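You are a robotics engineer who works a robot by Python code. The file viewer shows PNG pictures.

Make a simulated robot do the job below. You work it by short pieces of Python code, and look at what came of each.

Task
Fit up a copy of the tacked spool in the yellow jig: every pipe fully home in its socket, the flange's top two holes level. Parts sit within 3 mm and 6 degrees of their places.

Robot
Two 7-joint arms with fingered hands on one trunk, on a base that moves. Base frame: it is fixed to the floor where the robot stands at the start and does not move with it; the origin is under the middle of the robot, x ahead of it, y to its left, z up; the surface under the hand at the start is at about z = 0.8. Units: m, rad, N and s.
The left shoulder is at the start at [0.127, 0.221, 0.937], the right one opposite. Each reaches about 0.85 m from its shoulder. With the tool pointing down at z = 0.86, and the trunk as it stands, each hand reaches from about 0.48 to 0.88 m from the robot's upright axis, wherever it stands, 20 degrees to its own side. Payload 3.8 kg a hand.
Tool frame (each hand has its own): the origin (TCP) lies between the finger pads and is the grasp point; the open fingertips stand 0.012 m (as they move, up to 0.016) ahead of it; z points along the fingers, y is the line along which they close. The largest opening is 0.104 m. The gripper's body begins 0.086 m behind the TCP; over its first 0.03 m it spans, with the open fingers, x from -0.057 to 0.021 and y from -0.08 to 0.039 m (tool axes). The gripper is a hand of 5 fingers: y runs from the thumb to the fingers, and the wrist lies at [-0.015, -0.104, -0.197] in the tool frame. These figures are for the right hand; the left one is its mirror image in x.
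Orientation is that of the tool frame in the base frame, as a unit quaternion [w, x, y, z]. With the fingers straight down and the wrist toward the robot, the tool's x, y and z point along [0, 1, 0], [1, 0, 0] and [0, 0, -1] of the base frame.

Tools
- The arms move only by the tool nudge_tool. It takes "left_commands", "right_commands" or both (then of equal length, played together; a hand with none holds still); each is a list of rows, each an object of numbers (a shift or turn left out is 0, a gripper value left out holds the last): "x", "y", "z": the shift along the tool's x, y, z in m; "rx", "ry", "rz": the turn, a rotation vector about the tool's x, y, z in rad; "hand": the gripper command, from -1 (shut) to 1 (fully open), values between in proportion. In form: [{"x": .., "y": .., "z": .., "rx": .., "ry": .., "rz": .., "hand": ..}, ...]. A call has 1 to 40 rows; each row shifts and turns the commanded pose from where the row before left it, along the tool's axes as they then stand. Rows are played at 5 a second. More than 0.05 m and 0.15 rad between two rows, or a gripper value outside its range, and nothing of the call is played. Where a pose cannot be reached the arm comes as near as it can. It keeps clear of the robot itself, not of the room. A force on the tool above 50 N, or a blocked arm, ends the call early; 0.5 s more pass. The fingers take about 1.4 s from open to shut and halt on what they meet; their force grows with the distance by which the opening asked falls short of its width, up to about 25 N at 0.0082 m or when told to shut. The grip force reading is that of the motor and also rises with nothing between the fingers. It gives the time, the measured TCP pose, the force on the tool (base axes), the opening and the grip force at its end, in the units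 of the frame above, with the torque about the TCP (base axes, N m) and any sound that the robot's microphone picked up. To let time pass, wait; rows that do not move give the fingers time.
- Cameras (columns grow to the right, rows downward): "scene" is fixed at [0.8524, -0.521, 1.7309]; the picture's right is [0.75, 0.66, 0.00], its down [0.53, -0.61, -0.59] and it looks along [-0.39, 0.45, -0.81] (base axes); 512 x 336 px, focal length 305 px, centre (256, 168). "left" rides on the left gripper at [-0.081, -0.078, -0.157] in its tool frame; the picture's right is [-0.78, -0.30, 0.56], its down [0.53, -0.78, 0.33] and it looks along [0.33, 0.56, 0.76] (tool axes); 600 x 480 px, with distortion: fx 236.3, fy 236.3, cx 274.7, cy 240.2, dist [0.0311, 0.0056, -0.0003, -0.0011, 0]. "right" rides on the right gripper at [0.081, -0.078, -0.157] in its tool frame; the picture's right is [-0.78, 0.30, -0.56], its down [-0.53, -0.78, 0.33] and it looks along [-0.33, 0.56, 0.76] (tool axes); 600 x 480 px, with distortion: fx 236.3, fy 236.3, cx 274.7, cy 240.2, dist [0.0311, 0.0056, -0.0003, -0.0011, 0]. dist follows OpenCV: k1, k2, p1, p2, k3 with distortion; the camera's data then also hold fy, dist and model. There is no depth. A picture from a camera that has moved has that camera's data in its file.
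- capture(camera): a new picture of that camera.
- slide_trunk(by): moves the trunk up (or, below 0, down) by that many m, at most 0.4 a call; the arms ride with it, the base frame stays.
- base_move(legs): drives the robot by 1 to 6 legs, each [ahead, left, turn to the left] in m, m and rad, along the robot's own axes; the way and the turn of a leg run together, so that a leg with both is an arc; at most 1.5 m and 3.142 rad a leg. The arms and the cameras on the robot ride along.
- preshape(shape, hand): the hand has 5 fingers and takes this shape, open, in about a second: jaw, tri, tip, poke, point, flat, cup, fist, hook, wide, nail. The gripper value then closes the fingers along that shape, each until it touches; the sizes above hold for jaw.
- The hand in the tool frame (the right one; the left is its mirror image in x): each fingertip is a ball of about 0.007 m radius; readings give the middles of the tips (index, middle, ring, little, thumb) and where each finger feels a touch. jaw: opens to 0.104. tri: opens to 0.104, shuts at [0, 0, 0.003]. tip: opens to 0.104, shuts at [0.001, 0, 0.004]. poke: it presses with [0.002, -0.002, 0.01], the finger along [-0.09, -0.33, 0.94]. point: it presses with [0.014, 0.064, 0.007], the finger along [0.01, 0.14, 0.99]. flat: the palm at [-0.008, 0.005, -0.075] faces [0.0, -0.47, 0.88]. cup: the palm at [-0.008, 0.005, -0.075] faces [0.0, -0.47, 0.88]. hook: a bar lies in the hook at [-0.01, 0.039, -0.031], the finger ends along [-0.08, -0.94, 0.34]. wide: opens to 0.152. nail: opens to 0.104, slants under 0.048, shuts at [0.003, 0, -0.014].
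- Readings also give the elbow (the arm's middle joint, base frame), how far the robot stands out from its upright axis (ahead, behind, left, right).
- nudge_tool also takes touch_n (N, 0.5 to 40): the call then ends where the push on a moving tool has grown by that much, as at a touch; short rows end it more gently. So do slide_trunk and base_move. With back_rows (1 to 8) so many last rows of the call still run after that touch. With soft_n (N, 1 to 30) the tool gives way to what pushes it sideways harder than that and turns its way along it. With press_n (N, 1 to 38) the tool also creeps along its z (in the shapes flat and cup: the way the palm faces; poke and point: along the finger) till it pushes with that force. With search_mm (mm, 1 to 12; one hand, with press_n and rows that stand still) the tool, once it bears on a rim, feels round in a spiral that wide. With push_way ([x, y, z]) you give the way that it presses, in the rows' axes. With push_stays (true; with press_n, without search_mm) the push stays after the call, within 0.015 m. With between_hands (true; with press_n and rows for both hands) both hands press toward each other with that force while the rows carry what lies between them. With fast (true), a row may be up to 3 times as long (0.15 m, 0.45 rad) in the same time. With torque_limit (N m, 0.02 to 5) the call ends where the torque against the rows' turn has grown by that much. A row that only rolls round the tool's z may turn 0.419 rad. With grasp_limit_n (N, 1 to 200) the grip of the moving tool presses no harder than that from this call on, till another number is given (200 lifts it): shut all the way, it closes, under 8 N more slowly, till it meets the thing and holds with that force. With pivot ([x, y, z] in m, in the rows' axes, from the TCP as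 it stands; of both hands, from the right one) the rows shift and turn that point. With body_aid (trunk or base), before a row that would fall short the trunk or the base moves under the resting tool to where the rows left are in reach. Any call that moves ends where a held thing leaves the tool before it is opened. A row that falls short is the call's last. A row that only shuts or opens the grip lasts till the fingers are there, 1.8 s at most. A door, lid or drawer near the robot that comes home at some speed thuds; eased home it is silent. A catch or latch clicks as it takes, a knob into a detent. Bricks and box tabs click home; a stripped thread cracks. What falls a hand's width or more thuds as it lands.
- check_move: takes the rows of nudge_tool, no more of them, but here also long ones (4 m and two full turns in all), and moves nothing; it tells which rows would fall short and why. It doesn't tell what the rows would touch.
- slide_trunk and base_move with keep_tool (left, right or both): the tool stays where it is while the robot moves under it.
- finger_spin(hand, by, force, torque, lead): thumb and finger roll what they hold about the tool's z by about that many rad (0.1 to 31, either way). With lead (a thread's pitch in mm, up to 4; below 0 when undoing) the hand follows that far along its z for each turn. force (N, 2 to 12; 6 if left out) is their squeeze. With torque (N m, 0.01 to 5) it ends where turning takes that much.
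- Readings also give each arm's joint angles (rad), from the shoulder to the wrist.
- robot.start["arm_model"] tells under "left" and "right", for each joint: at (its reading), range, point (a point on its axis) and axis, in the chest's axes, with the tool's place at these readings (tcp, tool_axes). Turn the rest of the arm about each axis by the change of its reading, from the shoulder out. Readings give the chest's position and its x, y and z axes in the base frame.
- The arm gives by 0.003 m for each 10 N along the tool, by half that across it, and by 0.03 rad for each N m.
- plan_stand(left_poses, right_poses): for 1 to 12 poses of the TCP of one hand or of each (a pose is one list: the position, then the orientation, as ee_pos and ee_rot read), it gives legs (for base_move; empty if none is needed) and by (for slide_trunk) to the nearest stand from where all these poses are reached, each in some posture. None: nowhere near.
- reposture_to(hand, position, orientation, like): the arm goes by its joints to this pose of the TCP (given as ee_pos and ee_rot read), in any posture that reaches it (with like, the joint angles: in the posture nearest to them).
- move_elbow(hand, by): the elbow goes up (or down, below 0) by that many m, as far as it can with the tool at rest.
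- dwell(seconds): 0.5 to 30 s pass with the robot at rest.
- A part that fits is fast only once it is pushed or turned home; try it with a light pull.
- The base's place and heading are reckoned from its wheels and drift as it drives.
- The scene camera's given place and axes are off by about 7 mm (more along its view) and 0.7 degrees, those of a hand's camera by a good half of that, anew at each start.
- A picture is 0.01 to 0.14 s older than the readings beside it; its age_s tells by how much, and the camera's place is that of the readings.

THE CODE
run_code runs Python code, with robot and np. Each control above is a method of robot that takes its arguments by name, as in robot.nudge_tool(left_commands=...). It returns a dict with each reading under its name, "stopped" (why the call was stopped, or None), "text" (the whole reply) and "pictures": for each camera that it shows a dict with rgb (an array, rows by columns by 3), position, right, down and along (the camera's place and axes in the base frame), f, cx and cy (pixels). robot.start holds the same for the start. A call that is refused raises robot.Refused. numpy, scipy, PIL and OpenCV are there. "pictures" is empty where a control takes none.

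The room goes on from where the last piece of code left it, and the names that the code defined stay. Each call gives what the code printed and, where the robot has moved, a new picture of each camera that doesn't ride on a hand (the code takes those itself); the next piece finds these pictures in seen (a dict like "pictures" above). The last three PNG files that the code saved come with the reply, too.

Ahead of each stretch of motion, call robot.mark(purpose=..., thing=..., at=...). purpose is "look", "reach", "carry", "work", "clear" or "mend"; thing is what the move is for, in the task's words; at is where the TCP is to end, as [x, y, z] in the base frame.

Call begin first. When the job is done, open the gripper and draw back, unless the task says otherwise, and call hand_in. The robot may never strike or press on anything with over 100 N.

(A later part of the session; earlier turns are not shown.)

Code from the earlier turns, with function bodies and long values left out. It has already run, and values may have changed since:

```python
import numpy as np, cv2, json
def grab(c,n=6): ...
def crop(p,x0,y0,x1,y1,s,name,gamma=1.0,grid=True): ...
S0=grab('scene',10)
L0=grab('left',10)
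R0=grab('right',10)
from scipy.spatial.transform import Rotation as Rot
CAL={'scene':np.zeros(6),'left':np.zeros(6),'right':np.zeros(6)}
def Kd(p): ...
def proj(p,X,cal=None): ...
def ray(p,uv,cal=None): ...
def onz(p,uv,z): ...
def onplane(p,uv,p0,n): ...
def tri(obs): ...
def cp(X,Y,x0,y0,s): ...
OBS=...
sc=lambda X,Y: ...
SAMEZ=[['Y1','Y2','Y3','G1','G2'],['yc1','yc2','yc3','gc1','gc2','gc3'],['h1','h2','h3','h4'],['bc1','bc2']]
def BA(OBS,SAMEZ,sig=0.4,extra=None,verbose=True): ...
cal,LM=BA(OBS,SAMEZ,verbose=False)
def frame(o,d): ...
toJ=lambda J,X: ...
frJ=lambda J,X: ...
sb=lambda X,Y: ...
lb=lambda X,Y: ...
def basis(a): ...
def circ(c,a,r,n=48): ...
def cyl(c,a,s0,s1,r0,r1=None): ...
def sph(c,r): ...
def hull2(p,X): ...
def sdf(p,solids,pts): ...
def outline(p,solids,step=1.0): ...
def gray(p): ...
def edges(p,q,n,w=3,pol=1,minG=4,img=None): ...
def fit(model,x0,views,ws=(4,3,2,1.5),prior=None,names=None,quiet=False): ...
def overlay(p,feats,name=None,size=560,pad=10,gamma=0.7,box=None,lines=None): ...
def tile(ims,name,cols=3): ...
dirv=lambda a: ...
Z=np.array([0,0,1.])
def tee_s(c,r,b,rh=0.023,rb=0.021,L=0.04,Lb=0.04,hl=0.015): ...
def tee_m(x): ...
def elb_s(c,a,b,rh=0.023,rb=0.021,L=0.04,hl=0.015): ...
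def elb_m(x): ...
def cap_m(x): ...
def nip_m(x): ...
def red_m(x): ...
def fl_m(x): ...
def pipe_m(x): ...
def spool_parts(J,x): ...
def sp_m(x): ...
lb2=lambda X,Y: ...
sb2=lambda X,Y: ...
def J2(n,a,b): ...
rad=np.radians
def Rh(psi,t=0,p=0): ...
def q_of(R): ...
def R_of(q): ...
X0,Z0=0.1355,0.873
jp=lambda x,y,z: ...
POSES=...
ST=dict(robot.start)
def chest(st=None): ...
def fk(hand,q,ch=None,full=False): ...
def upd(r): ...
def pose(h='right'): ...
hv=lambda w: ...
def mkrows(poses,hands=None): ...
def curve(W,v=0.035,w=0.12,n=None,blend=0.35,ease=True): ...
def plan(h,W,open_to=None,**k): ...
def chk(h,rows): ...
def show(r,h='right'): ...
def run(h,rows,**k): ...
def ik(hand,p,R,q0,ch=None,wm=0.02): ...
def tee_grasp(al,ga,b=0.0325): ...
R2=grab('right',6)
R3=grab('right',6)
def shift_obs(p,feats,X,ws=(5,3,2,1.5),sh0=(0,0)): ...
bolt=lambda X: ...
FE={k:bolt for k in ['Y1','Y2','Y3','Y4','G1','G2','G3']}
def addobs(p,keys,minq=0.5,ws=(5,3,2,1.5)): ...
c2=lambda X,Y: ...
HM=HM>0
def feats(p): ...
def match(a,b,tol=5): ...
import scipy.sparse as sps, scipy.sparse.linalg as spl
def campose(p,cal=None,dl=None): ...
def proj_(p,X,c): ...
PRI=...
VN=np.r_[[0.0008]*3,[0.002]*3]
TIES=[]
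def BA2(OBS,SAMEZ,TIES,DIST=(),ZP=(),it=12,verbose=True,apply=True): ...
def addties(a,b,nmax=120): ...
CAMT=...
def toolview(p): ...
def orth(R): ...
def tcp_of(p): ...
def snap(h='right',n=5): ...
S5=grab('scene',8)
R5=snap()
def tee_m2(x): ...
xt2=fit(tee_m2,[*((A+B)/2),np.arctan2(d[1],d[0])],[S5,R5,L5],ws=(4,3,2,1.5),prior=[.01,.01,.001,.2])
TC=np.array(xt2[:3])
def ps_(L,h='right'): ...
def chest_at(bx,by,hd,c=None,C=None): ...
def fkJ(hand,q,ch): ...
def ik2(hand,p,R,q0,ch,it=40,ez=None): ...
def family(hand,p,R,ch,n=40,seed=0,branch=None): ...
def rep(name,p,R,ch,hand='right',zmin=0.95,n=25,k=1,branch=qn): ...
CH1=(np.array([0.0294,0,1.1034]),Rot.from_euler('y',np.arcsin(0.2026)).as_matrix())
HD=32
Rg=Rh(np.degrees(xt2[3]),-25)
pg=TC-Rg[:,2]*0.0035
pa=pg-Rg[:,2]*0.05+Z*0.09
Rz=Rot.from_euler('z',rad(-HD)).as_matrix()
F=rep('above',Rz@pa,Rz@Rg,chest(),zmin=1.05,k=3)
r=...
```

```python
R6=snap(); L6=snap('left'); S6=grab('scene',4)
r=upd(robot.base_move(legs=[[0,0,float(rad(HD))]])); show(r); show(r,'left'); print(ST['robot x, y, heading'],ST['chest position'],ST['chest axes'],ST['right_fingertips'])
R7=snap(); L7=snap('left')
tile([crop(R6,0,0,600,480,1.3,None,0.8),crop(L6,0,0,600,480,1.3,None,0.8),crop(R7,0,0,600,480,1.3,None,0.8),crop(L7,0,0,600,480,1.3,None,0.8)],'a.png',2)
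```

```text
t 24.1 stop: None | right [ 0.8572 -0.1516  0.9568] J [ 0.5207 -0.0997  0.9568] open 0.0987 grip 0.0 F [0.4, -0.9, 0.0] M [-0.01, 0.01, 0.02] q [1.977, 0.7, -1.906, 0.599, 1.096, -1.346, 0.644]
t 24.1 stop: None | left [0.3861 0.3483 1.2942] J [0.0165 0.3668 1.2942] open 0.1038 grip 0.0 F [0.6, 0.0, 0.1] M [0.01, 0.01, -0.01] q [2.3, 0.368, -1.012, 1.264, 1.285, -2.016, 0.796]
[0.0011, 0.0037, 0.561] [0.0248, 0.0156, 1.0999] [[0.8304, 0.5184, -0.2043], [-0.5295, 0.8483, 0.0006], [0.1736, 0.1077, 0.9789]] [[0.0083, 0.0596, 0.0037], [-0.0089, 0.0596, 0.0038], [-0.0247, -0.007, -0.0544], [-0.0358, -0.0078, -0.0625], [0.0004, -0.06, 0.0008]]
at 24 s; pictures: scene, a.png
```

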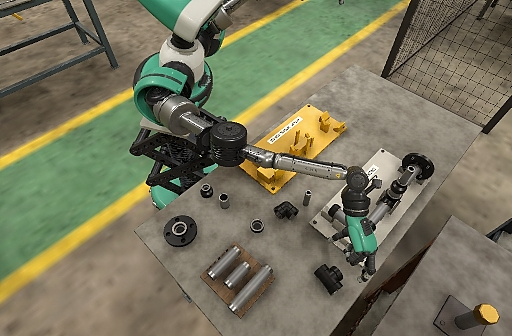

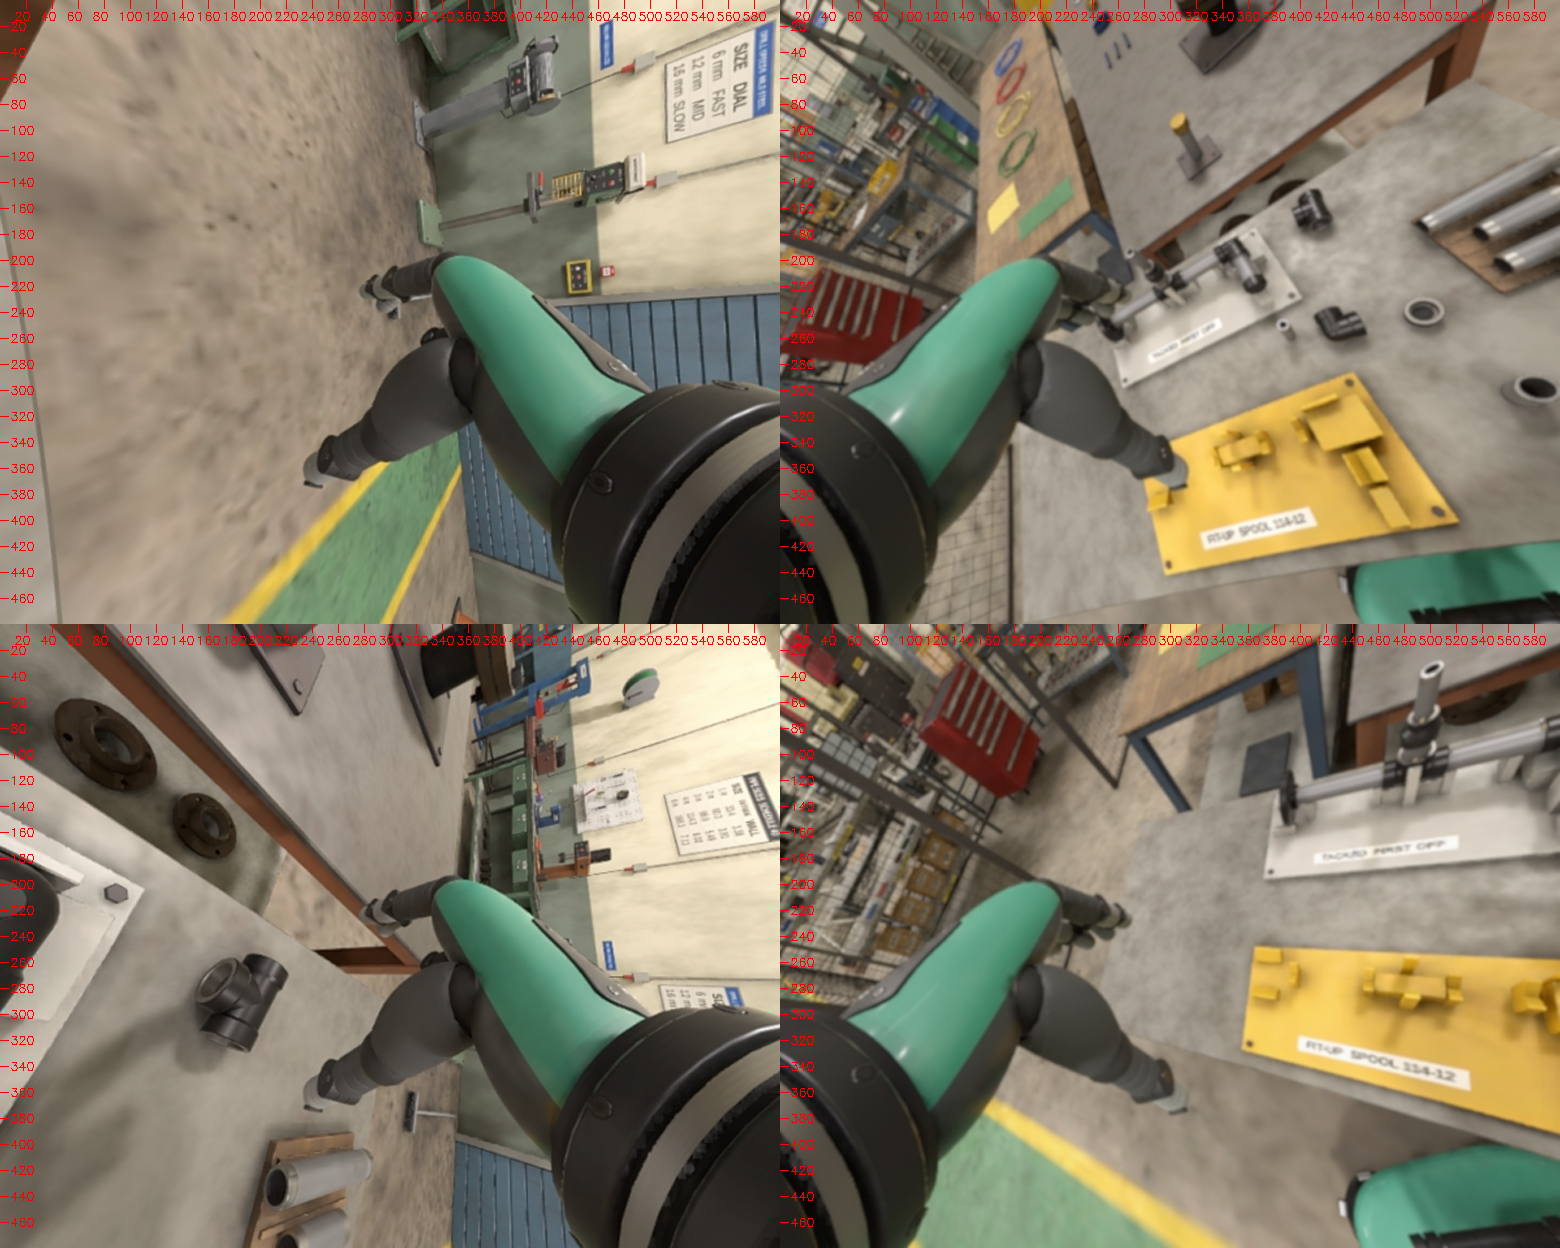

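```python
EP={0:np.zeros(3),1:np.zeros(3)}; CUR=1
def epT(e):
    return np.array([e[0],e[1],0.]),Rot.from_euler('z',e[2]).as_matrix()
def campose(p,cal=None,dl=None):
    cal=CAL if cal is None else cal
    c=cal[p['cam']]+(p.get('dl',0) if dl is None else dl)
    if 'R_' not in p: p['R_']=orth(np.array([p['right'],p['down'],p['along']]).T)
    R=p['R_']; o=np.array(p['position'])+R@c[:3]; R=R@Rot.from_rotvec(c[3:6]).as_matrix()
    e=p['epv'] if 'epv' in p else EP[p.get('ep',0)]
    if np.any(e): t,Rz=epT(e); o=Rz@o+t; R=Rz@R
    return o,R
def toolview(p):
    o,R=CAMT[p['cam']]; q={k:v for k,v in p.items() if k not in('R_','dl','kp','de','mask','ep')}
    q.update(position=o,right=R[:,0],down=R[:,1],along=R[:,2]); return q
def pose(h='right'):
    t,Rz=epT(EP[CUR]); return Rz@np.array(ST[h+'_ee_pos'])+t,Rz@R_of(ST[h+'_ee_rot'])
def chest(st=None):
    if st is not None: return np.array(st['chest position']),np.array(st['chest axes']).T
    t,Rz=epT(EP[CUR]); return Rz@np.array(ST['chest position'])+t,Rz@np.array(ST['chest axes']).T
HML=np.zeros((480,600),np.uint8)
cv2.fillPoly(HML,[np.array([(275,222),(245,205),(200,192),(135,225),(50,295),(0,290),(0,480),(118,480),(130,405),(190,335),(250,365),(288,380),(318,380),(316,335),(265,295),(240,262),(275,245)])],1); HML=HML>0
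def snap(h='right',n=5,mask=True):
    p=grab(h,n); p['st']=dict(ST); p['ep']=CUR
    if mask: p['mask']=HM if h=='right' else HML
    return p
R7['ep']=1; L7['ep']=1
for p in (L0,L6,L7): p['mask']=HML
TV=toolview(R3); campose(TV)
TIPOBS=[(np.array([0.0011,0.0404,0.0043]),(0.3,1.3),0.8),(np.array([0.0004,-0.0421,0.0029]),(-0.7,1.0),1.3),(np.array([0.0065,0.0582,0.0034]),(0.3,1.0),1.0)]
TIPOBS=[(X,proj(TV,X)+d,s) for X,d,s in TIPOBS]
def proj_(p,X,c,e=None):
    return proj({**p,'dl':0,'epv':EP[p.get('ep',0)] if e is None else e},X,{p['cam']:c})
def BA2(OBS,SAMEZ,TIES,DIST=(),ZP=(),it=6,verbose=True,last=None):
    keys=[k for k in OBS if len(OBS[k])>=2]; tracks=[OBS[k] for k in keys]+[t[0] for t in TIES]
    X=np.array([LM[k] if k in LM else tri(OBS[k])[0] for k in keys]+[t[1] for t in TIES],float)
    sg=np.array([0.7 if k[:2] in('yc','gc','bc') else 0.3 for k in keys]+[0.4]*len(TIES))
    views=[]
    for t in tracks:
        for p,uv in t:
            if not any(p is v for v in views): views.append(p)
    for v in views: campose(v)
    vo=[[(i,uv) for i,t in enumerate(tracks) for p,uv in t if p is v] for v in views]
    cams=['scene','left','right']; nv=len(views); ne=len(EP); eo=18+6*nv; off=eo+3*ne
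    x=np.r_[np.concatenate([CAL[c] for c in cams]),np.concatenate([v.get('dl',0)+np.zeros(6) for v in views]),np.concatenate([EP[e] for e in range(ne)]),X.ravel()]
    ki={k:i for i,k in enumerate(keys)}
    for _ in range(it):
        I=[];J=[];V=[];r=[];n=0; res={}
        def add(cols,vals,rr):
            nonlocal n
            I.extend([n]*len(cols));J.extend(cols);V.extend(vals);r.append(rr);n+=1
        X=x[off:].reshape(-1,3)
        for ci,c in enumerate(cams):
            for j in range(6): add([6*ci+j],[1/PRI[c][j]],x[6*ci+j]/PRI[c][j])
        for e in range(ne):
            for j in range(3): s=1e-6 if e==0 else 0.02; add([eo+3*e+j],[1/s],x[eo+3*e+j]/s)
        for Xt,uv,s in TIPOBS:
            c=x[12:18]; f0=proj_(TV,Xt,c); Jc=np.array([(proj_(TV,Xt,c+np.eye(6)[j]*1e-6)-f0)/1e-6 for j in range(6)])
            for a in range(2): add(list(range(12,18)),list(Jc[:,a]/s),(f0-uv)[a]/s)
        for vi,v in enumerate(views):
            s=v.get('vn',VN) if v['cam']!='scene' else VN*0.01
            for j in range(6): add([18+6*vi+j],[1/s[j]],x[18+6*vi+j]/s[j])
            ci=cams.index(v['cam']); c=x[6*ci:6*ci+6]+x[18+6*vi:24+6*vi]; ei=eo+3*v.get('ep',0); ev=x[ei:ei+3]
            idx=np.array([i for i,_ in vo[vi]]); uv=np.array([u for _,u in vo[vi]],float)
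            f0=proj_(v,X[idx],c,ev); e=f0-uv; res[vi]=(idx,e)
            w=1/sg[idx]/np.sqrt(1+(np.linalg.norm(e,axis=1)/sg[idx]/(2 if _>1 else 10))**2)
            Jc=[(proj_(v,X[idx],c+np.eye(6)[j]*1e-6,ev)-f0)/1e-6 for j in range(6)]; Jx=[(proj_(v,X[idx]+np.eye(3)[j]*1e-6,c,ev)-f0)/1e-6 for j in range(3)]
            Je=[(proj_(v,X[idx],c,ev+np.eye(3)[j]*1e-6)-f0)/1e-6 for j in range(3)]
            for a in range(2):
                rows=n+np.arange(len(idx))
                for j in range(6):
                    for col in (6*ci+j,18+6*vi+j): I.extend(rows);J.extend([col]*len(idx));V.extend(Jc[j][:,a]*w)
                for j in range(3):
                    I.extend(rows);J.extend(off+3*idx+j);V.extend(Jx[j][:,a]*w)
                    I.extend(rows);J.extend([ei+j]*len(idx));V.extend(Je[j][:,a]*w)
                r.extend(e[:,a]*w); n+=len(idx)
        for g in SAMEZ:
            g=[ki[k] for k in g if k in ki]
            for a in g: add([off+3*b+2 for b in g],[((a==b)-1/len(g))/0.0003 for b in g],(X[a,2]-X[g,2].mean())/0.0003)
        for a,b,d,s in DIST:
            a,b=ki[a],ki[b]; u=X[a]-X[b]; L=np.linalg.norm(u); u=u/L
            add([off+3*a+j for j in range(3)]+[off+3*b+j for j in range(3)],list(u/s)+list(-u/s),(L-d)/s)
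        for a,z,s in ZP: add([off+3*ki[a]+2],[1/s],(X[ki[a],2]-z)/s)
        A=sps.csr_matrix((V,(I,J)),shape=(n,len(x))); r=np.array(r); H=(A.T@A+sps.eye(len(x))*1.0).tocsc()
        dx=spl.spsolve(H,-A.T@r); x=x+dx
    X=x[off:].reshape(-1,3)
    lu=spl.splu(H); sd=np.sqrt(np.diag(lu.solve(np.eye(len(x))[:,:18])[:18]))
    for i,c in enumerate(cams): CAL[c]=x[6*i:6*i+6].copy(); print(c,CAL[c],'sd',sd[6*i:6*i+6])
    for e in range(ne): EP[e]=x[eo+3*e:eo+3*e+3].copy()*(e>0)
    print('EP',EP)
    for vi,v in enumerate(views):
        v['dl']=x[18+6*vi:24+6*vi].copy()
        if verbose and (last is None or any(v is l for l in last)): print(v['cam'],'dl',v['dl'],'n',len(res[vi][0]),'med',np.round(np.median(np.linalg.norm(res[vi][1],axis=1)),2),[(keys[i],np.round(e,1).tolist()) for i,e in zip(*res[vi]) if i<len(keys) and np.abs(e).max()>0.6])
    for k in keys: LM[k]=X[ki[k]].copy()
    for i,t in enumerate(TIES): t[1]=X[len(keys)+i].copy()
LM['tee2']=np.array(xt2[:3]); FE['tee2']=lambda X:tee_m2(np.r_[X,xt2[3]]); SAMEZ[-1].append('tee2')
LM['G3']=onz(S0,(382.3,150.6),LM['G1'][2]); LM['Y4']=LM['Y3']+LM['Y2']-LM['Y1']
OBS['G3']=[(S0,(382.3,150.6))]
r=shift_obs(S5,FE['tee2'](LM['tee2']),LM['tee2'],(2,1.5)); OBS['tee2']=[(S0,r[0])]
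addobs(R5,['tee2','G2']); addobs(L6,['Y1','Y2','Y3','G1','G2','G3','tee2','elb','cap','thin','nip']); addobs(R7,['tee2','G2'],ws=(10,6,3,2,1.5)); addobs(L7,['Y3','G3'],ws=(6,4,2,1.5))
for a,b in [(R6,R7),(R7,R3),(R7,R5),(R7,R2),(R6,R0),(L6,L0),(L6,L7),(R5,R3)]: addties(a,b,60)
BA2(OBS,SAMEZ,TIES)
for k in ['Y1','Y2','Y3','G1','G2','G3','tee2','elb','cap','hub']: print(k,LM[k])
```

```text
right tee2 [-0. -0.] q0.78; G2 [-1.   0.8] q0.90
left Y1 [-0.6  0.4] q1.00; Y2 [-0.6  0.2] q1.00; Y3 [-0.5 -0. ] q1.00; G1 [-0.2  0.2] q1.00; G2 [ 0.5 -0.1] q1.00; G3 [ 0.1 -0.4] q0.71; tee2 [ 0.  -0.4] q0.84; elb [-0.3  0. ] q0.97; cap [-0.3 -0. ] q0.94; thin [-0.3  0.1] q1.00; nip [-0.6  0.1] q1.01
right tee2 [6.6 3.6] q0.81; G2 [9.2 6.2] q0.41 X
left Y3 [ 0.4 -0.8] q1.00; G3 [ 2.  -0.9] q1.00
ties 5
ties 5
ties 3
ties 3
ties 8
ties 67
ties 31
ties 72
scene [ 0.0056 -0.0003 -0.0081  0.0016  0.0116  0.0015] sd [0.0026 0.0023 0.0018 0.0021 0.0025 0.0019]
left [ 0.0005 -0.0002 -0.0016 -0.0024 -0.0021  0.0002] sd [0.0016 0.0014 0.0014 0.0021 0.0024 0.002 ]
right [-0.0002  0.0005 -0.0025 -0.0096  0.0008 -0.0035] sd [0.0006 0.0006 0.0012 0.0017 0.0018 0.0015]
EP {0: array([-0.,  0., -0.]), 1: array([ 0.0013, -0.001 ,  0.0081])}
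scene dl [ 0. -0. -0.  0.  0.  0.] n 62 med 0.13 [('bc2', [0.7, -0.1])]
left dl [-0.0004 -0.0001  0.0001 -0.0004 -0.0001  0.0003] n 104 med 0.11 []
left dl [ 0.0003  0.     -0.     -0.0004 -0.0003 -0.0012] n 109 med 0.14 []
right dl [ 0.0001 -0.0003 -0.0001 -0.002   0.0005  0.0005] n 201 med 0.09 []
left dl [ 0.0002  0.     -0.0002  0.0004  0.0001  0.001 ] n 33 med 0.12 []
right dl [ 0.0007  0.0009 -0.0002 -0.002   0.0003 -0.0012] n 292 med 0.09 [('gc2', [0.3, -1.2]), ('bc1', [-0.1, 1.0])]
right dl [-0.0012  0.0003 -0.0001  0.0011  0.0003  0.0014] n 261 med 0.11 []
right dl [ 0.0004 -0.0003  0.0003  0.0002  0.0003 -0.0002] n 77 med 0.13 []
right dl [-0.0002 -0.0002 -0.0001 -0.0005  0.0006 -0.0013] n 17 med 0.24 [('tee2', [-0.9, 0.7])]
right dl [ 0.0001 -0.0002 -0.0001  0.0014 -0.0018  0.0004] n 13 med 0.1 []
Y1 [ 0.3443 -0.0154  0.815 ]
Y2 [ 0.526  -0.0275  0.8149]
Y3 [0.3734 0.416  0.815 ]
G1 [ 0.7142 -0.04    0.815 ]
G2 [ 0.8959 -0.0525  0.8151]
G3 [0.7427 0.3914 0.8154]
tee2 [ 0.85   -0.173   0.8223]
elb [ 0.6095 -0.0612  0.8222]
cap [ 0.5771 -0.1752  0.8207]
hub [ 0.3959 -0.3511  0.8259]
at 24 s; pictures: none, as the robot has not moved
```

```python
addobs(R7,['tee2','G2'],ws=(3,2,1.5)); BA2(OBS,SAMEZ,TIES,it=3,last=[R7])
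xt2=fit(tee_m2,np.r_[LM['tee2'],xt2[3]],[S5,R5,R7,L6],ws=(2,1.5),prior=[.01,.01,.01,.2])
TC=np.array(xt2[:3]); Tr=dirv(xt2[3]); Tb=dirv(xt2[3]+np.pi/2)
Rg=Rh(np.degrees(xt2[3]),-25); pg=TC-Rg[:,2]*0.004
pc,Rc=tcp_of(R7); print(pc,pose()[0],pg)
ps=curve([(pc,Rc),(pg-Rg[:,2]*0.05,Rg),(pg-Rg[:,2]*0.012,Rg)],v=0.025)
rows=mkrows(ps); c=chk('right',rows+mkrows([ps[-1],(pg,Rg)]))
if 'every row' in c['text']:
    r=run('right',rows); R8=snap(mask=False)
    overlay(R8,tee_m2(xt2),'b.png',size=900,pad=50); S8=grab('scene',3); crop(S8,290,170,400,310,7,'a.png',0.7)
```

```text
right tee2 [ 0.5 -0.7] q0.84; G2 [-1.  -1.9] q0.80
scene [ 0.0046 -0.0014 -0.0081  0.0001  0.0124  0.0006] sd [0.0025 0.0023 0.0018 0.0022 0.0024 0.0018]
left [-0.0002 -0.0008 -0.001  -0.0034 -0.0008  0.0001] sd [0.0016 0.0014 0.0013 0.0021 0.0023 0.002 ]
right [-0.0001  0.0008 -0.0018 -0.0085  0.0002 -0.0036] sd [0.0006 0.0006 0.0012 0.0017 0.0018 0.0015]
EP {0: array([-0.,  0., -0.]), 1: array([ 0.0009, -0.0006,  0.0074])}
right dl [-0.0002 -0.0001 -0.0002 -0.0004  0.0007 -0.0014] n 18 med 0.36 [('tee2', [-0.6, 0.3])]
[ 0.8501 -0.1734  0.8225 -0.2757] med res 0.37 739
[ 0.8582 -0.1447  0.9594] [ 0.8592 -0.1459  0.9568] [ 0.8506 -0.1718  0.8262]
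CHECK 9 every row is in reach
right fingertips at the last pose, as now bent (base frame): [[0.907, -0.188, 0.819], [0.903, -0.204, 0.825], [0.842, -0.175, 0.885], [0.839, -0.182, 0.896], [0.791, -0.162, 0.824]]
t 25.9 stop: None | right [ 0.852  -0.1675  0.8358] J [ 0.5166 -0.1159  0.8358] open 0.0987 grip 0.1 F [-0.4, -0.1, 0.8] M [0.03, 0.01, 0.04] q [1.768, 0.794, -1.88, 0.712, 1.03, -1.19, 0.824]
    right joints allow a turn about the tool's z of: [0.349, -0.698]
at 26 s; pictures: scene, b.png, a.png
```

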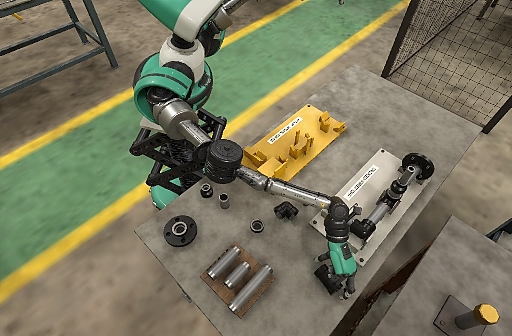

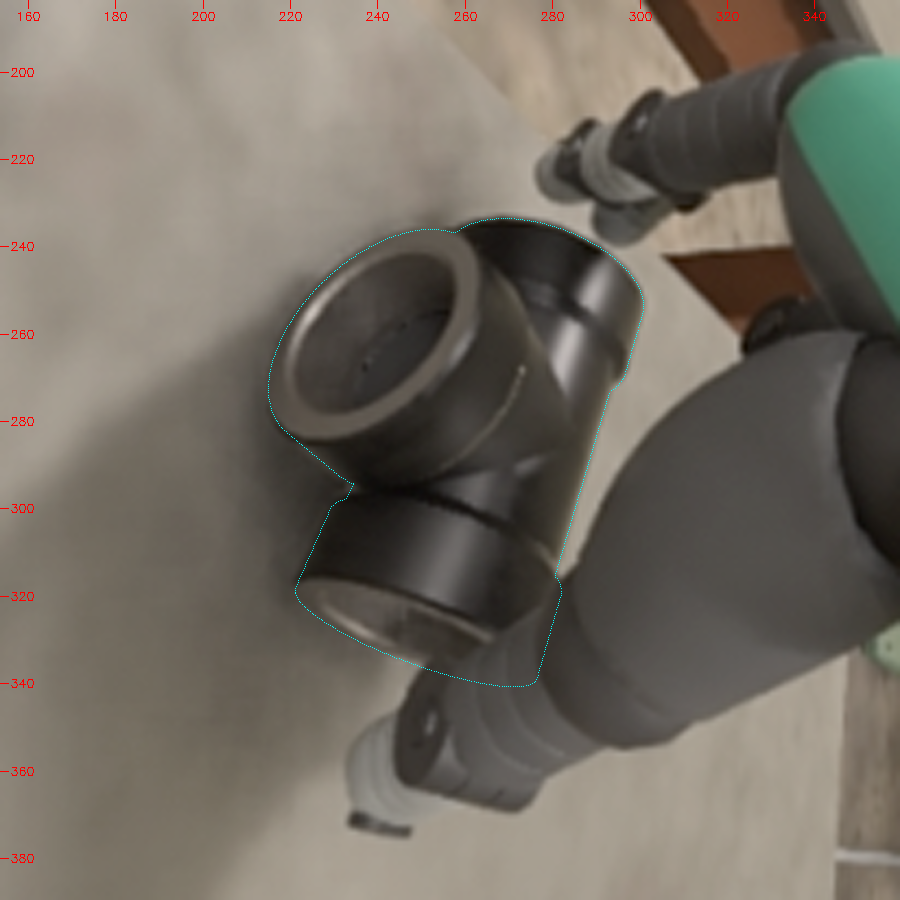

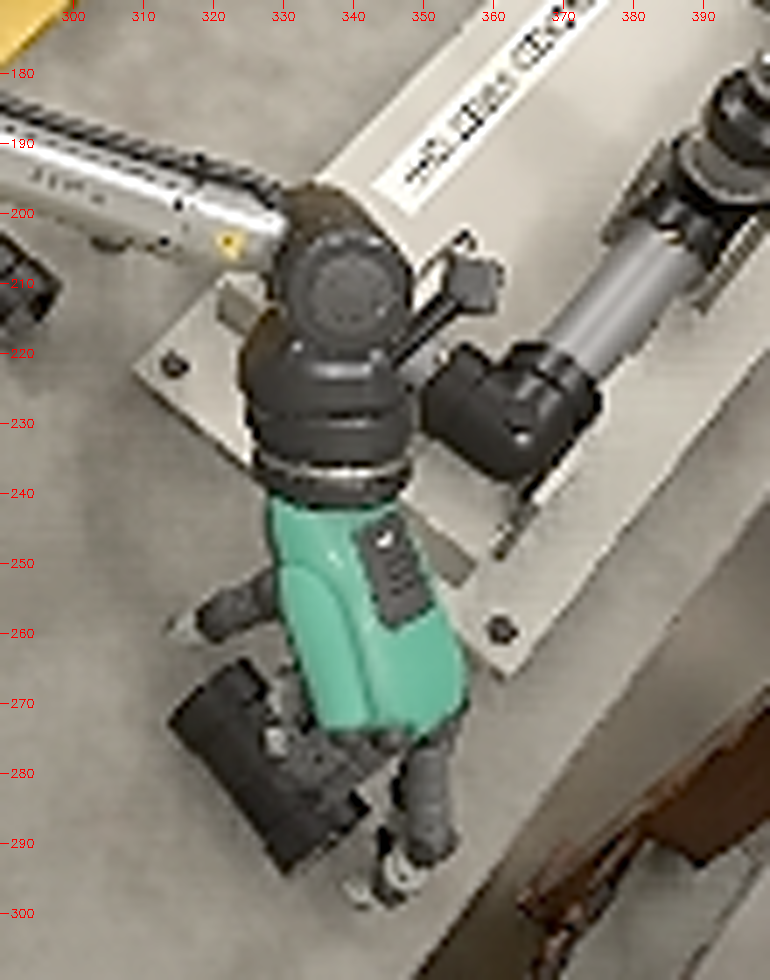

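```python
pc,Rc=tcp_of(R8); toT=lambda X:(np.asarray(X)-pc)@Rc
for n,a,b in [('thumb tip',(243,358),(315.8,259.3)),('thumb IP',(255,354),(319.8,258.3)),('thumb MP',(283,336),(327,255)),('index tip',(283,223),(345.5,294)),('index PIP',(303,221),(351.5,288)),]:
    X,e=tri([(R8,a),(S8,b)]); print(n,toT(X),e)
TV8=toolview(R8)
def onx(uv,x=0): return onplane(TV8,uv,[x,0,0],[1,0,0])
print('R8 thumb',[onx(u) for u in [(243,358),(257,354),(283,336),(320,310)]])
print('R3 thumb',[onx(u) for u in [(252,332),(260,340),(292,336),(320,305)]])
print('R8 index',[onx(u,0.008) for u in [(283,223),(289,221),(302,220),(340,210)]])
print('R3 index',[onx(u,0.004) for u in [(283,242),(292,234),(306,221),(340,208)]])
ims=[]
for p in (R8,R3,R5):
    b=crop(p,220,190,380,390,3.2,None,0.6,grid=False)
    for y in np.arange(-0.06,0.061,0.01):
        for z in np.arange(-0.07,0.011,0.01):
            u=(proj(TV8,[0,y,z])-[220,190]+0.5)*3.2; cv2.circle(b,tuple(map(int,u)),2,(255,0,0) if abs(z)<1e-6 or abs(y)<1e-6 else (0,255,255),-1)
    ims.append(b)
tile(ims,'a.png'); crop(S8,305,235,365,305,12,'b.png',0.7)
```

```text
thumb tip [ 0.0008 -0.0597  0.0026] [[-0.0, 0.3], [1.0, 0.9]]
thumb IP [ 0.001  -0.0566 -0.012 ] [[-0.0, 0.0], [0.1, 0.1]]
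thumb MP [ 0.0036 -0.0469 -0.0412] [[-0.0, 0.1], [0.4, 0.3]]
index tip [0.0078 0.0595 0.0043] [[0.0, -0.0], [-0.1, -0.0]]
index PIP [ 0.0036  0.0521 -0.0231] [[0.1, -1.2], [-3.6, -0.4]]
R8 thumb [array([ 0.    , -0.0594,  0.0042]), array([ 0.    , -0.0562, -0.0126]), array([ 0.    , -0.0453, -0.0357]), array([ 0.   , -0.032, -0.063])]
R3 thumb [array([ 0.    , -0.0417,  0.0045]), array([ 0.    , -0.0475, -0.0106]), array([ 0.    , -0.0454, -0.0444]), array([ 0.    , -0.029 , -0.0622])]
R8 index [array([0.008 , 0.0591, 0.0039]), array([ 0.008 ,  0.056 , -0.0069]), array([ 0.008 ,  0.0454, -0.0291]), array([ 0.008 ,  0.0314, -0.0718])]
R3 index [array([ 0.004 ,  0.0364, -0.0018]), array([ 0.004 ,  0.0407, -0.013 ]), array([ 0.004 ,  0.0475, -0.0289]), array([ 0.004 ,  0.0396, -0.0667])]
at 26 s; pictures: a.png, b.png
```

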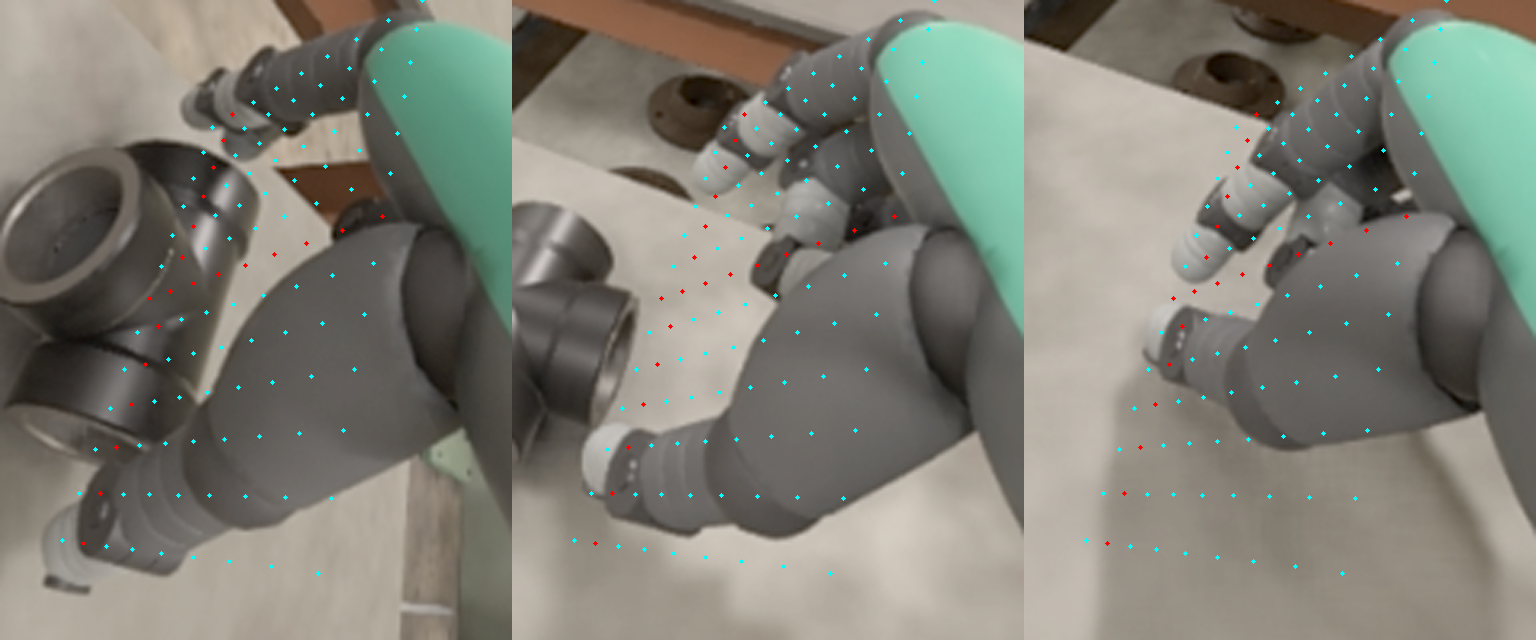

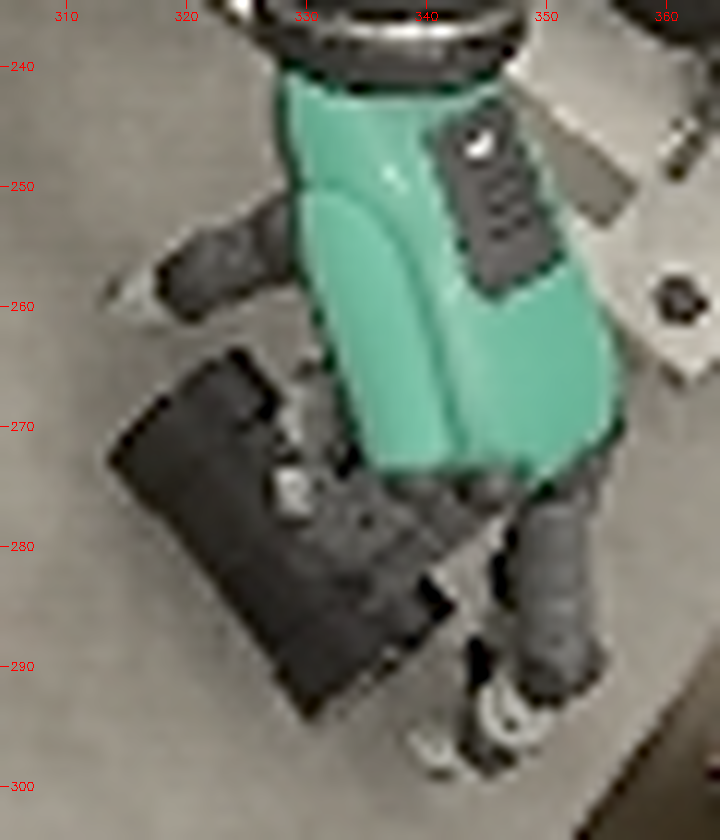

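```python
R8['mask']=HM
x8=fit(tee_m2,xt2,[R8],ws=(2,1.5),prior=[.002,.002,.002,.05])
T8=np.array(x8[:3]); Rg=Rh(np.degrees(x8[3]),-25); pg=T8-Rg[:,2]*0.006
print((pg-pc)@Rc)
robot.mark(purpose='reach',thing='tee',at=pg.tolist())
rows=mkrows(curve([(pc,Rc),(pg,Rg)],n=2),[hv(0.095),hv(0.088)])
r=run('right',rows+[{'hand':-1}],grasp_limit_n=13); print(ST['right_fingertips'])
R9=snap(n=1); overlay(R9,tee_m2(x8),'b.png',size=900,pad=40)
```

```text
[ 0.8504 -0.1727  0.8227 -0.2797] med res 0.13 130
[-0.0005 -0.0001  0.0079]
t 28.2 stop: None | right [ 0.8536 -0.1707  0.8264] J [ 0.5185 -0.119   0.8264] open 0.0595 grip 13.0 F [-0.8, 0.6, 0.3] M [-0.03, -0.01, 0.04] q [1.749, 0.778, -1.876, 0.679, 1.035, -1.185, 0.815]
    right_touch: [[0.0096, 0.0413, -0.0152], [-0.012, 0.0402, -0.0062], -, -, [0.0009, -0.035, -0.0129]]
    right joints allow a turn about the tool's z of: [0.349, -0.698]
[[0.0084, 0.0411, 0.0043], [-0.0088, 0.0359, 0.0035], [-0.0254, -0.0047, -0.0653], [-0.0372, -0.0067, -0.0699], [0.0008, -0.0352, 0.0028]]
at 28 s; pictures: scene, b.png
```

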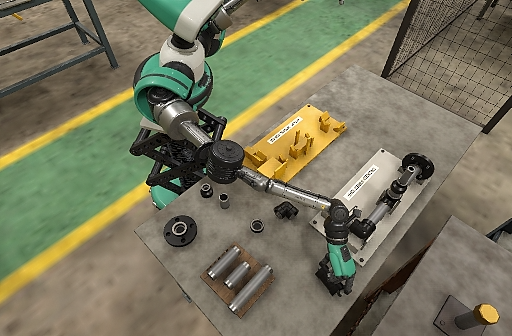

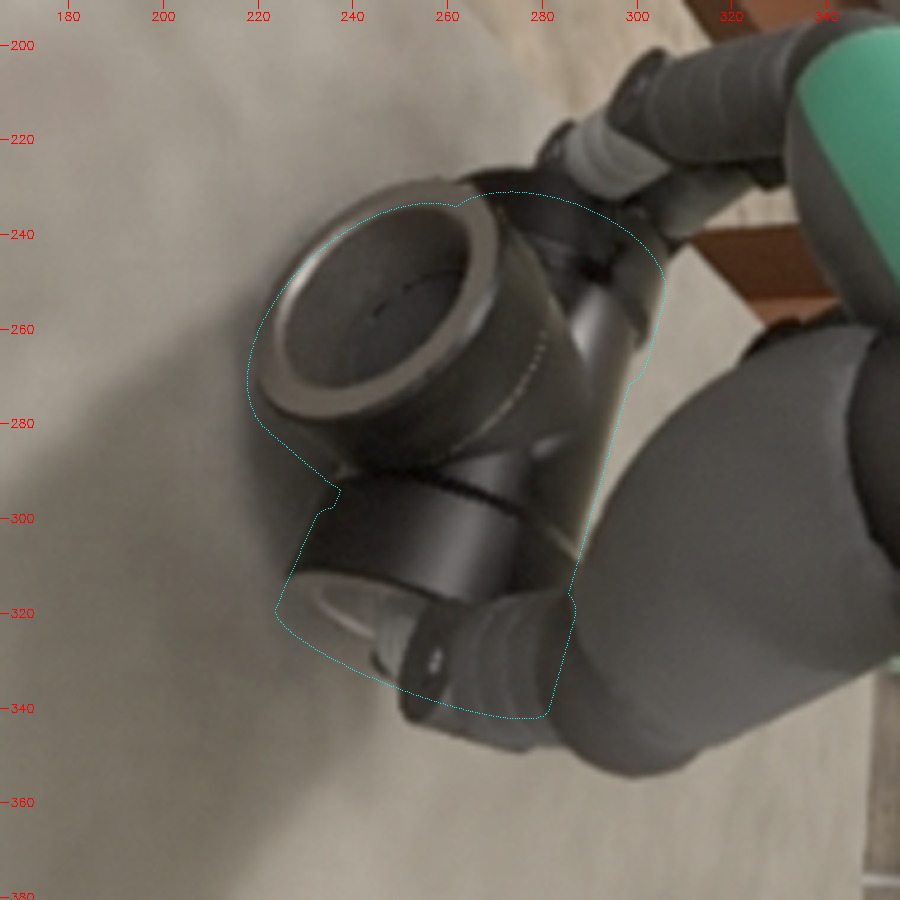

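```python
robot.mark(purpose='carry',thing='tee',at=jp(X0,0.21,0.872).tolist())
p0,Ra=pose()
rows=plan('right',[(p0+Z*0.08+np.array([-0.01,0,0]),Ra)],n=5)
r=run('right',rows+[{},{}]); print(ST['right_fingertips'])
R10=snap()
def tee6(x,c0,R0_):
    R=Rot.from_rotvec(x[3:6]).as_matrix()@R0_; return [(tee_s(c0+x[:3],R[:,0],R[:,1],0.0225,0.0205,0.0385,0.0385,0.0149),1)]
pc,Rc=tcp_of(R10)
Tt=np.array([0,0.003,0.006]); Rt_=Rg.T@np.array([dirv(x8[3]),dirv(x8[3]+np.pi/2),Z]).T
x=fit(lambda x:tee6(x,Tt,Rt_),np.zeros(6),[toolview(R10)|{'mask':HM}],ws=(5,3,2,1.5),prior=[.003]*3+[.1]*3)
overlay(toolview(R10),tee6(x,Tt,Rt_),'b.png',size=900,pad=40)
```

```text
t 29.6 stop: None | right [ 0.8428 -0.1697  0.9084] J [ 0.5076 -0.1187  0.9084] open 0.0603 grip 13.4 F [-0.4, 0.0, -4.3] M [-0.01, 0.0, -0.03] q [1.941, 0.866, -1.902, 0.848, 1.03, -1.335, 0.777]
    left_mean force: [0.25, -0.08, -0.22]
    right_mean force: [0.13, -0.17, -4.5]
    right_touch: [[0.0105, 0.0421, -0.0166], [-0.0125, 0.0408, -0.005], -, -, [0.0009, -0.0351, -0.0134]]
    right joints allow a turn about the tool's z of: [0.524, -0.873]
[[0.0094, 0.0416, 0.0035], [-0.0088, 0.0359, 0.0035], [-0.0254, -0.0047, -0.0653], [-0.0372, -0.0067, -0.0699], [0.0, -0.0354, 0.003]]
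[ 0.0003 -0.0003 -0.0012 -0.0429 -0.0155 -0.0257] med res 0.1 154
at 30 s; pictures: scene, b.png
```

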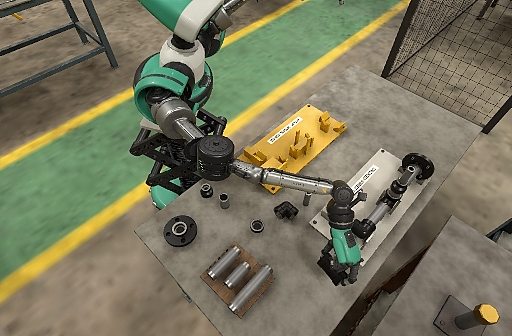

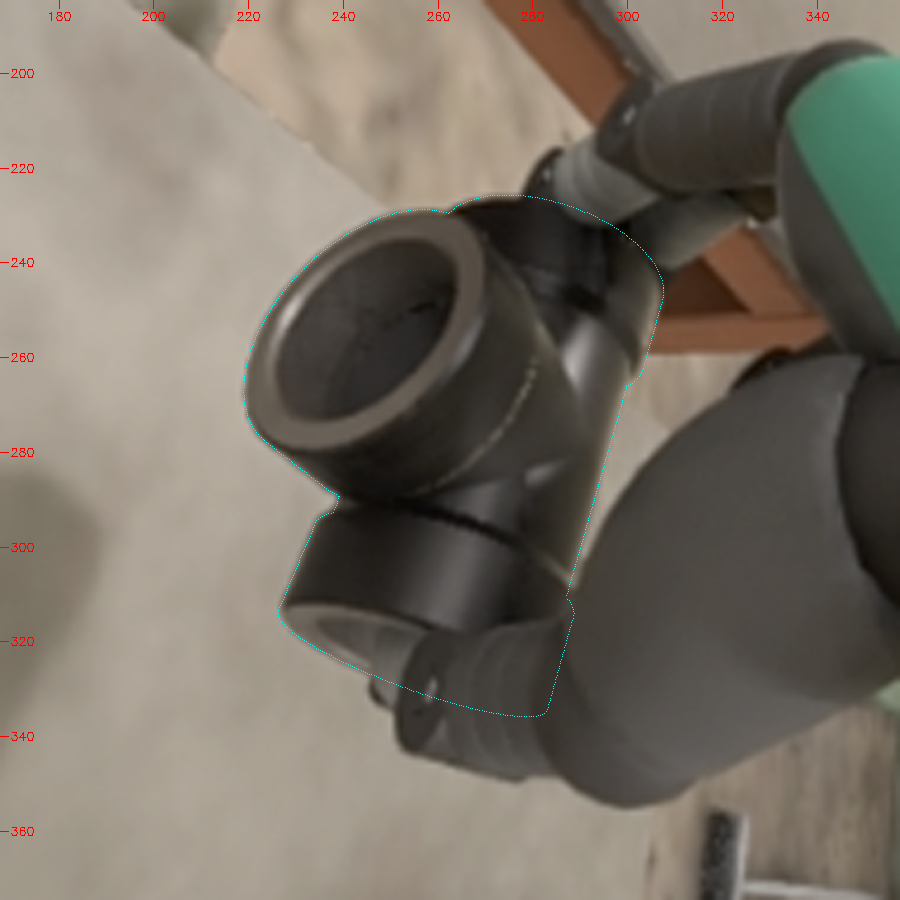

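```python
JY=frame(LM['Y1'],LM['Y3']-LM['Y1']); JA=np.degrees(np.arctan2(JY[1][1,0],JY[1][0,0])); EX,EY=JY[1][:,0],JY[1][:,1]; print(JA)
Tt=Tt+x[:3]; Rt_=Rot.from_rotvec(x[3:6]).as_matrix()@Rt_
Rtee=np.array([EY,Z,np.cross(EY,Z)]).T
Rp=Rtee@Rt_.T; pp=jp(0.136,0.211,0.872+0.085)-Rp@Tt
print(Rp,Rh(86,65))
p0,Ra=pose()
Rm=Ra@Rot.from_rotvec(0.45*Rot.from_matrix(Ra.T@Rp).as_rotvec()).as_matrix()
rows=plan('right',[(np.array([0.69,-0.02,0.99]),Rm),(pp,Rp)],v=0.03,w=0.11,blend=0.5)
c=chk('right',rows+mkrows([(pp,Rp),(pp-Z*0.085,Rp)]))
if 'every row' in c['text']:
    r=run('right',rows+[{}],grasp_limit_n=20); print(ST['right_elbow'],ST['right_fingertips'])
    R11=snap(); L11=snap('left'); S11=grab('scene',6)
    crop(R11,0,0,600,480,2,'a.png',0.8); overlay(toolview(R11),tee6(np.zeros(6),Tt,Rt_),'b.png',size=700,pad=40)
```

```text
-3.8655383362535143
[[-0.4062  0.039  -0.913 ]
 [ 0.0535  0.9984  0.0189]
 [ 0.9122 -0.0412 -0.4076]] [[-0.4216  0.0698 -0.9041]
 [ 0.0295  0.9976  0.0632]
 [ 0.9063  0.     -0.4226]]
CHECK 24 every row is in reach
right fingertips at the last pose, as now bent (base frame): [[0.491, 0.22, 0.879], [0.499, 0.213, 0.864], [0.566, 0.17, 0.878], [0.575, 0.168, 0.869], [0.492, 0.143, 0.874]]
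t 35.3 stop: None | right [0.4963 0.1816 0.9586] J [0.1383 0.207  0.9586] open 0.0556 grip 19.8 F [-0.2, -0.3, -4.8] M [-0.01, 0.0, 0.03] q [1.461, 0.737, -1.223, 1.164, 2.513, -1.491, -0.166]
    right_touch: [[0.0091, 0.0407, -0.015], [-0.0086, 0.0285, 0.0019], -, -, [-0.0004, -0.0349, -0.0193]]
    right joints allow a turn about the tool's z of: [2.094, -0.873]
[0.4618, -0.1826, 1.0319] [[0.0077, 0.04, 0.0044], [-0.0085, 0.0332, 0.0034], [-0.0254, -0.0047, -0.0653], [-0.0372, -0.0067, -0.0699], [-0.0002, -0.0321, 0.0016]]
at 35 s; pictures: scene, a.png, b.png
```

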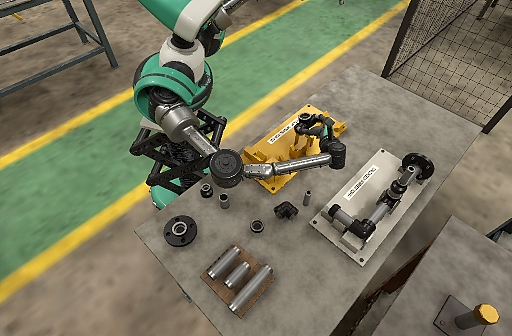

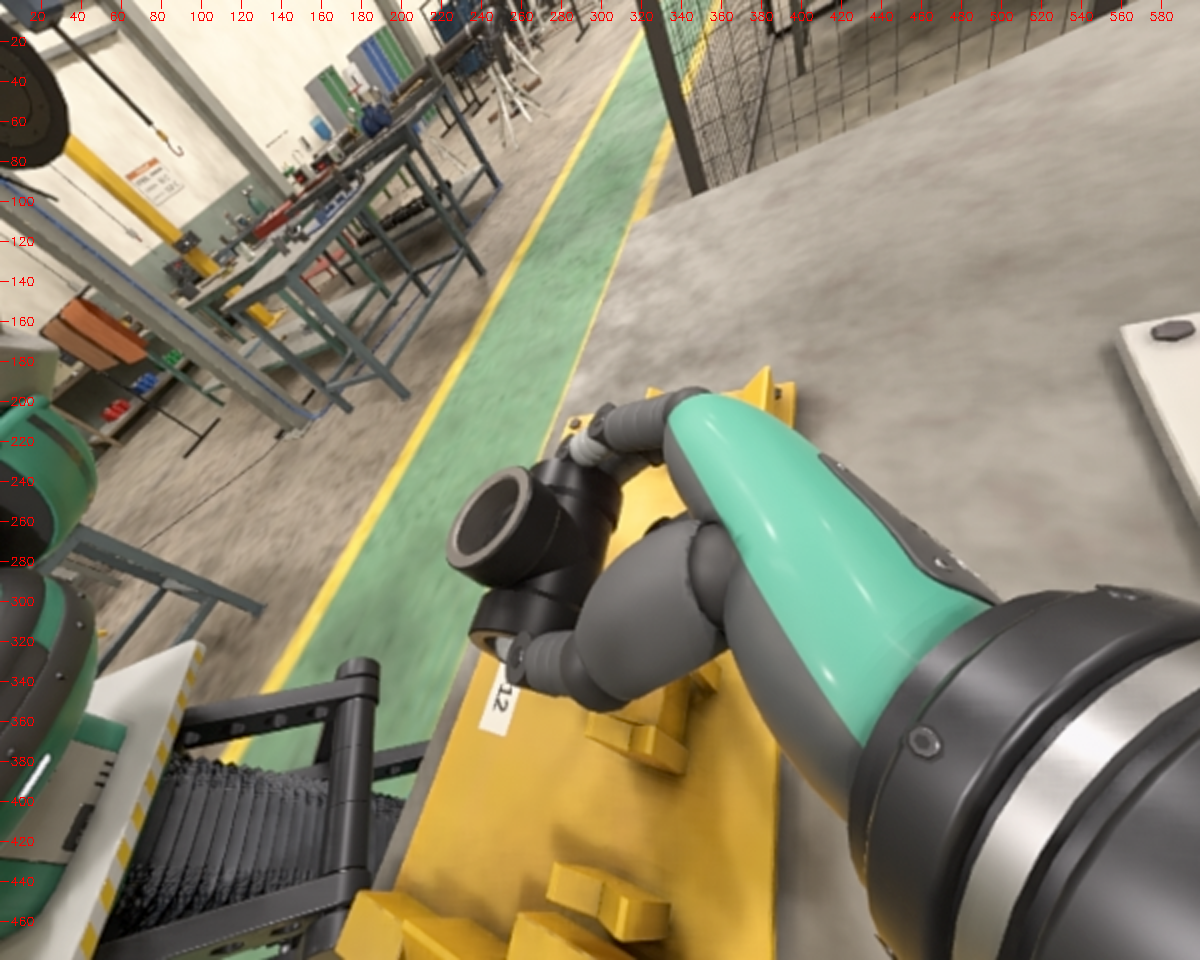

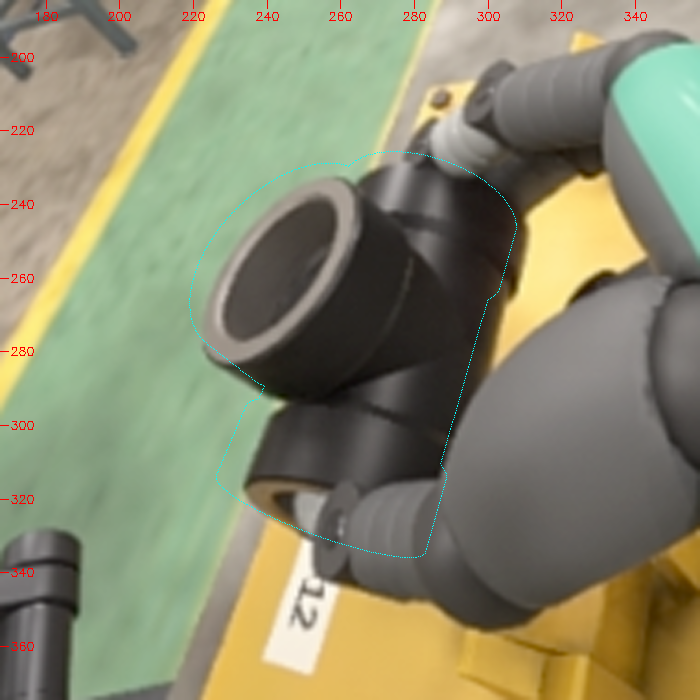

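```python
addobs(R11,['G3','Y3']); addobs(L11,['Y3','G3'])
pc,Rc=tcp_of(R11)
c0=pc+Rc@Tt; R00=Rc@Rt_
def tee6r(x,c0,R0_):
    R=Rot.from_rotvec(x[3:6]).as_matrix()@R0_; c=c0+x[:3]
    return [(tee_s(c,R[:,0],R[:,1],0.0225,0.0205,0.0385,0.0385,0.0149),1),([circ(c+R[:,1]*0.0385,R[:,1],0.0174)],1)]
x0=np.r_[0,0,-0.004,-EY*0.25]
x=fit(lambda x:tee6r(x,c0,R00),x0,[R11],ws=(6,4,3,2,1.5),prior=[.004]*3+[.2]*3)
x=fit(lambda x:tee6r(x,c0,R00),x,[R11,S11,L11],ws=(2,1.5,1.5),prior=[.004]*3+[.2]*3)
Rn=Rot.from_rotvec(x[3:6]).as_matrix()@R00; cn=c0+x[:3]; print(toJ(JY,cn),JY[1].T@Rn,(cn-pc)@Rc)
tile([overlay(p,tee6r(x,c0,R00),size=500,pad=16) for p in (R11,S11,L11)],'a.png')
crop(R11,265,320,395,480,7,'b.png',1.2)
```

```text
right G3 [ 5.9 -0.7] q0.84; Y3 [1.3 0.2] q0.27 X
left Y3 [-0.1  0.4] q1.00; G3 [-0.1  0.5] q1.00
[ 0.0064 -0.0017 -0.0025 -0.0245 -0.2607 -0.0331] med res 0.2 214
[ 0.0075 -0.0022 -0.0017 -0.0189 -0.2662 -0.0587] med res 0.4 424
[0.1421 0.2076 0.9554] [[ 0.0629 -0.2631  0.9627]
 [ 0.998   0.0148 -0.0611]
 [ 0.0018  0.9647  0.2635]] [-0.0043  0.0009 -0.0014]
at 35 s; pictures: a.png, b.png
```

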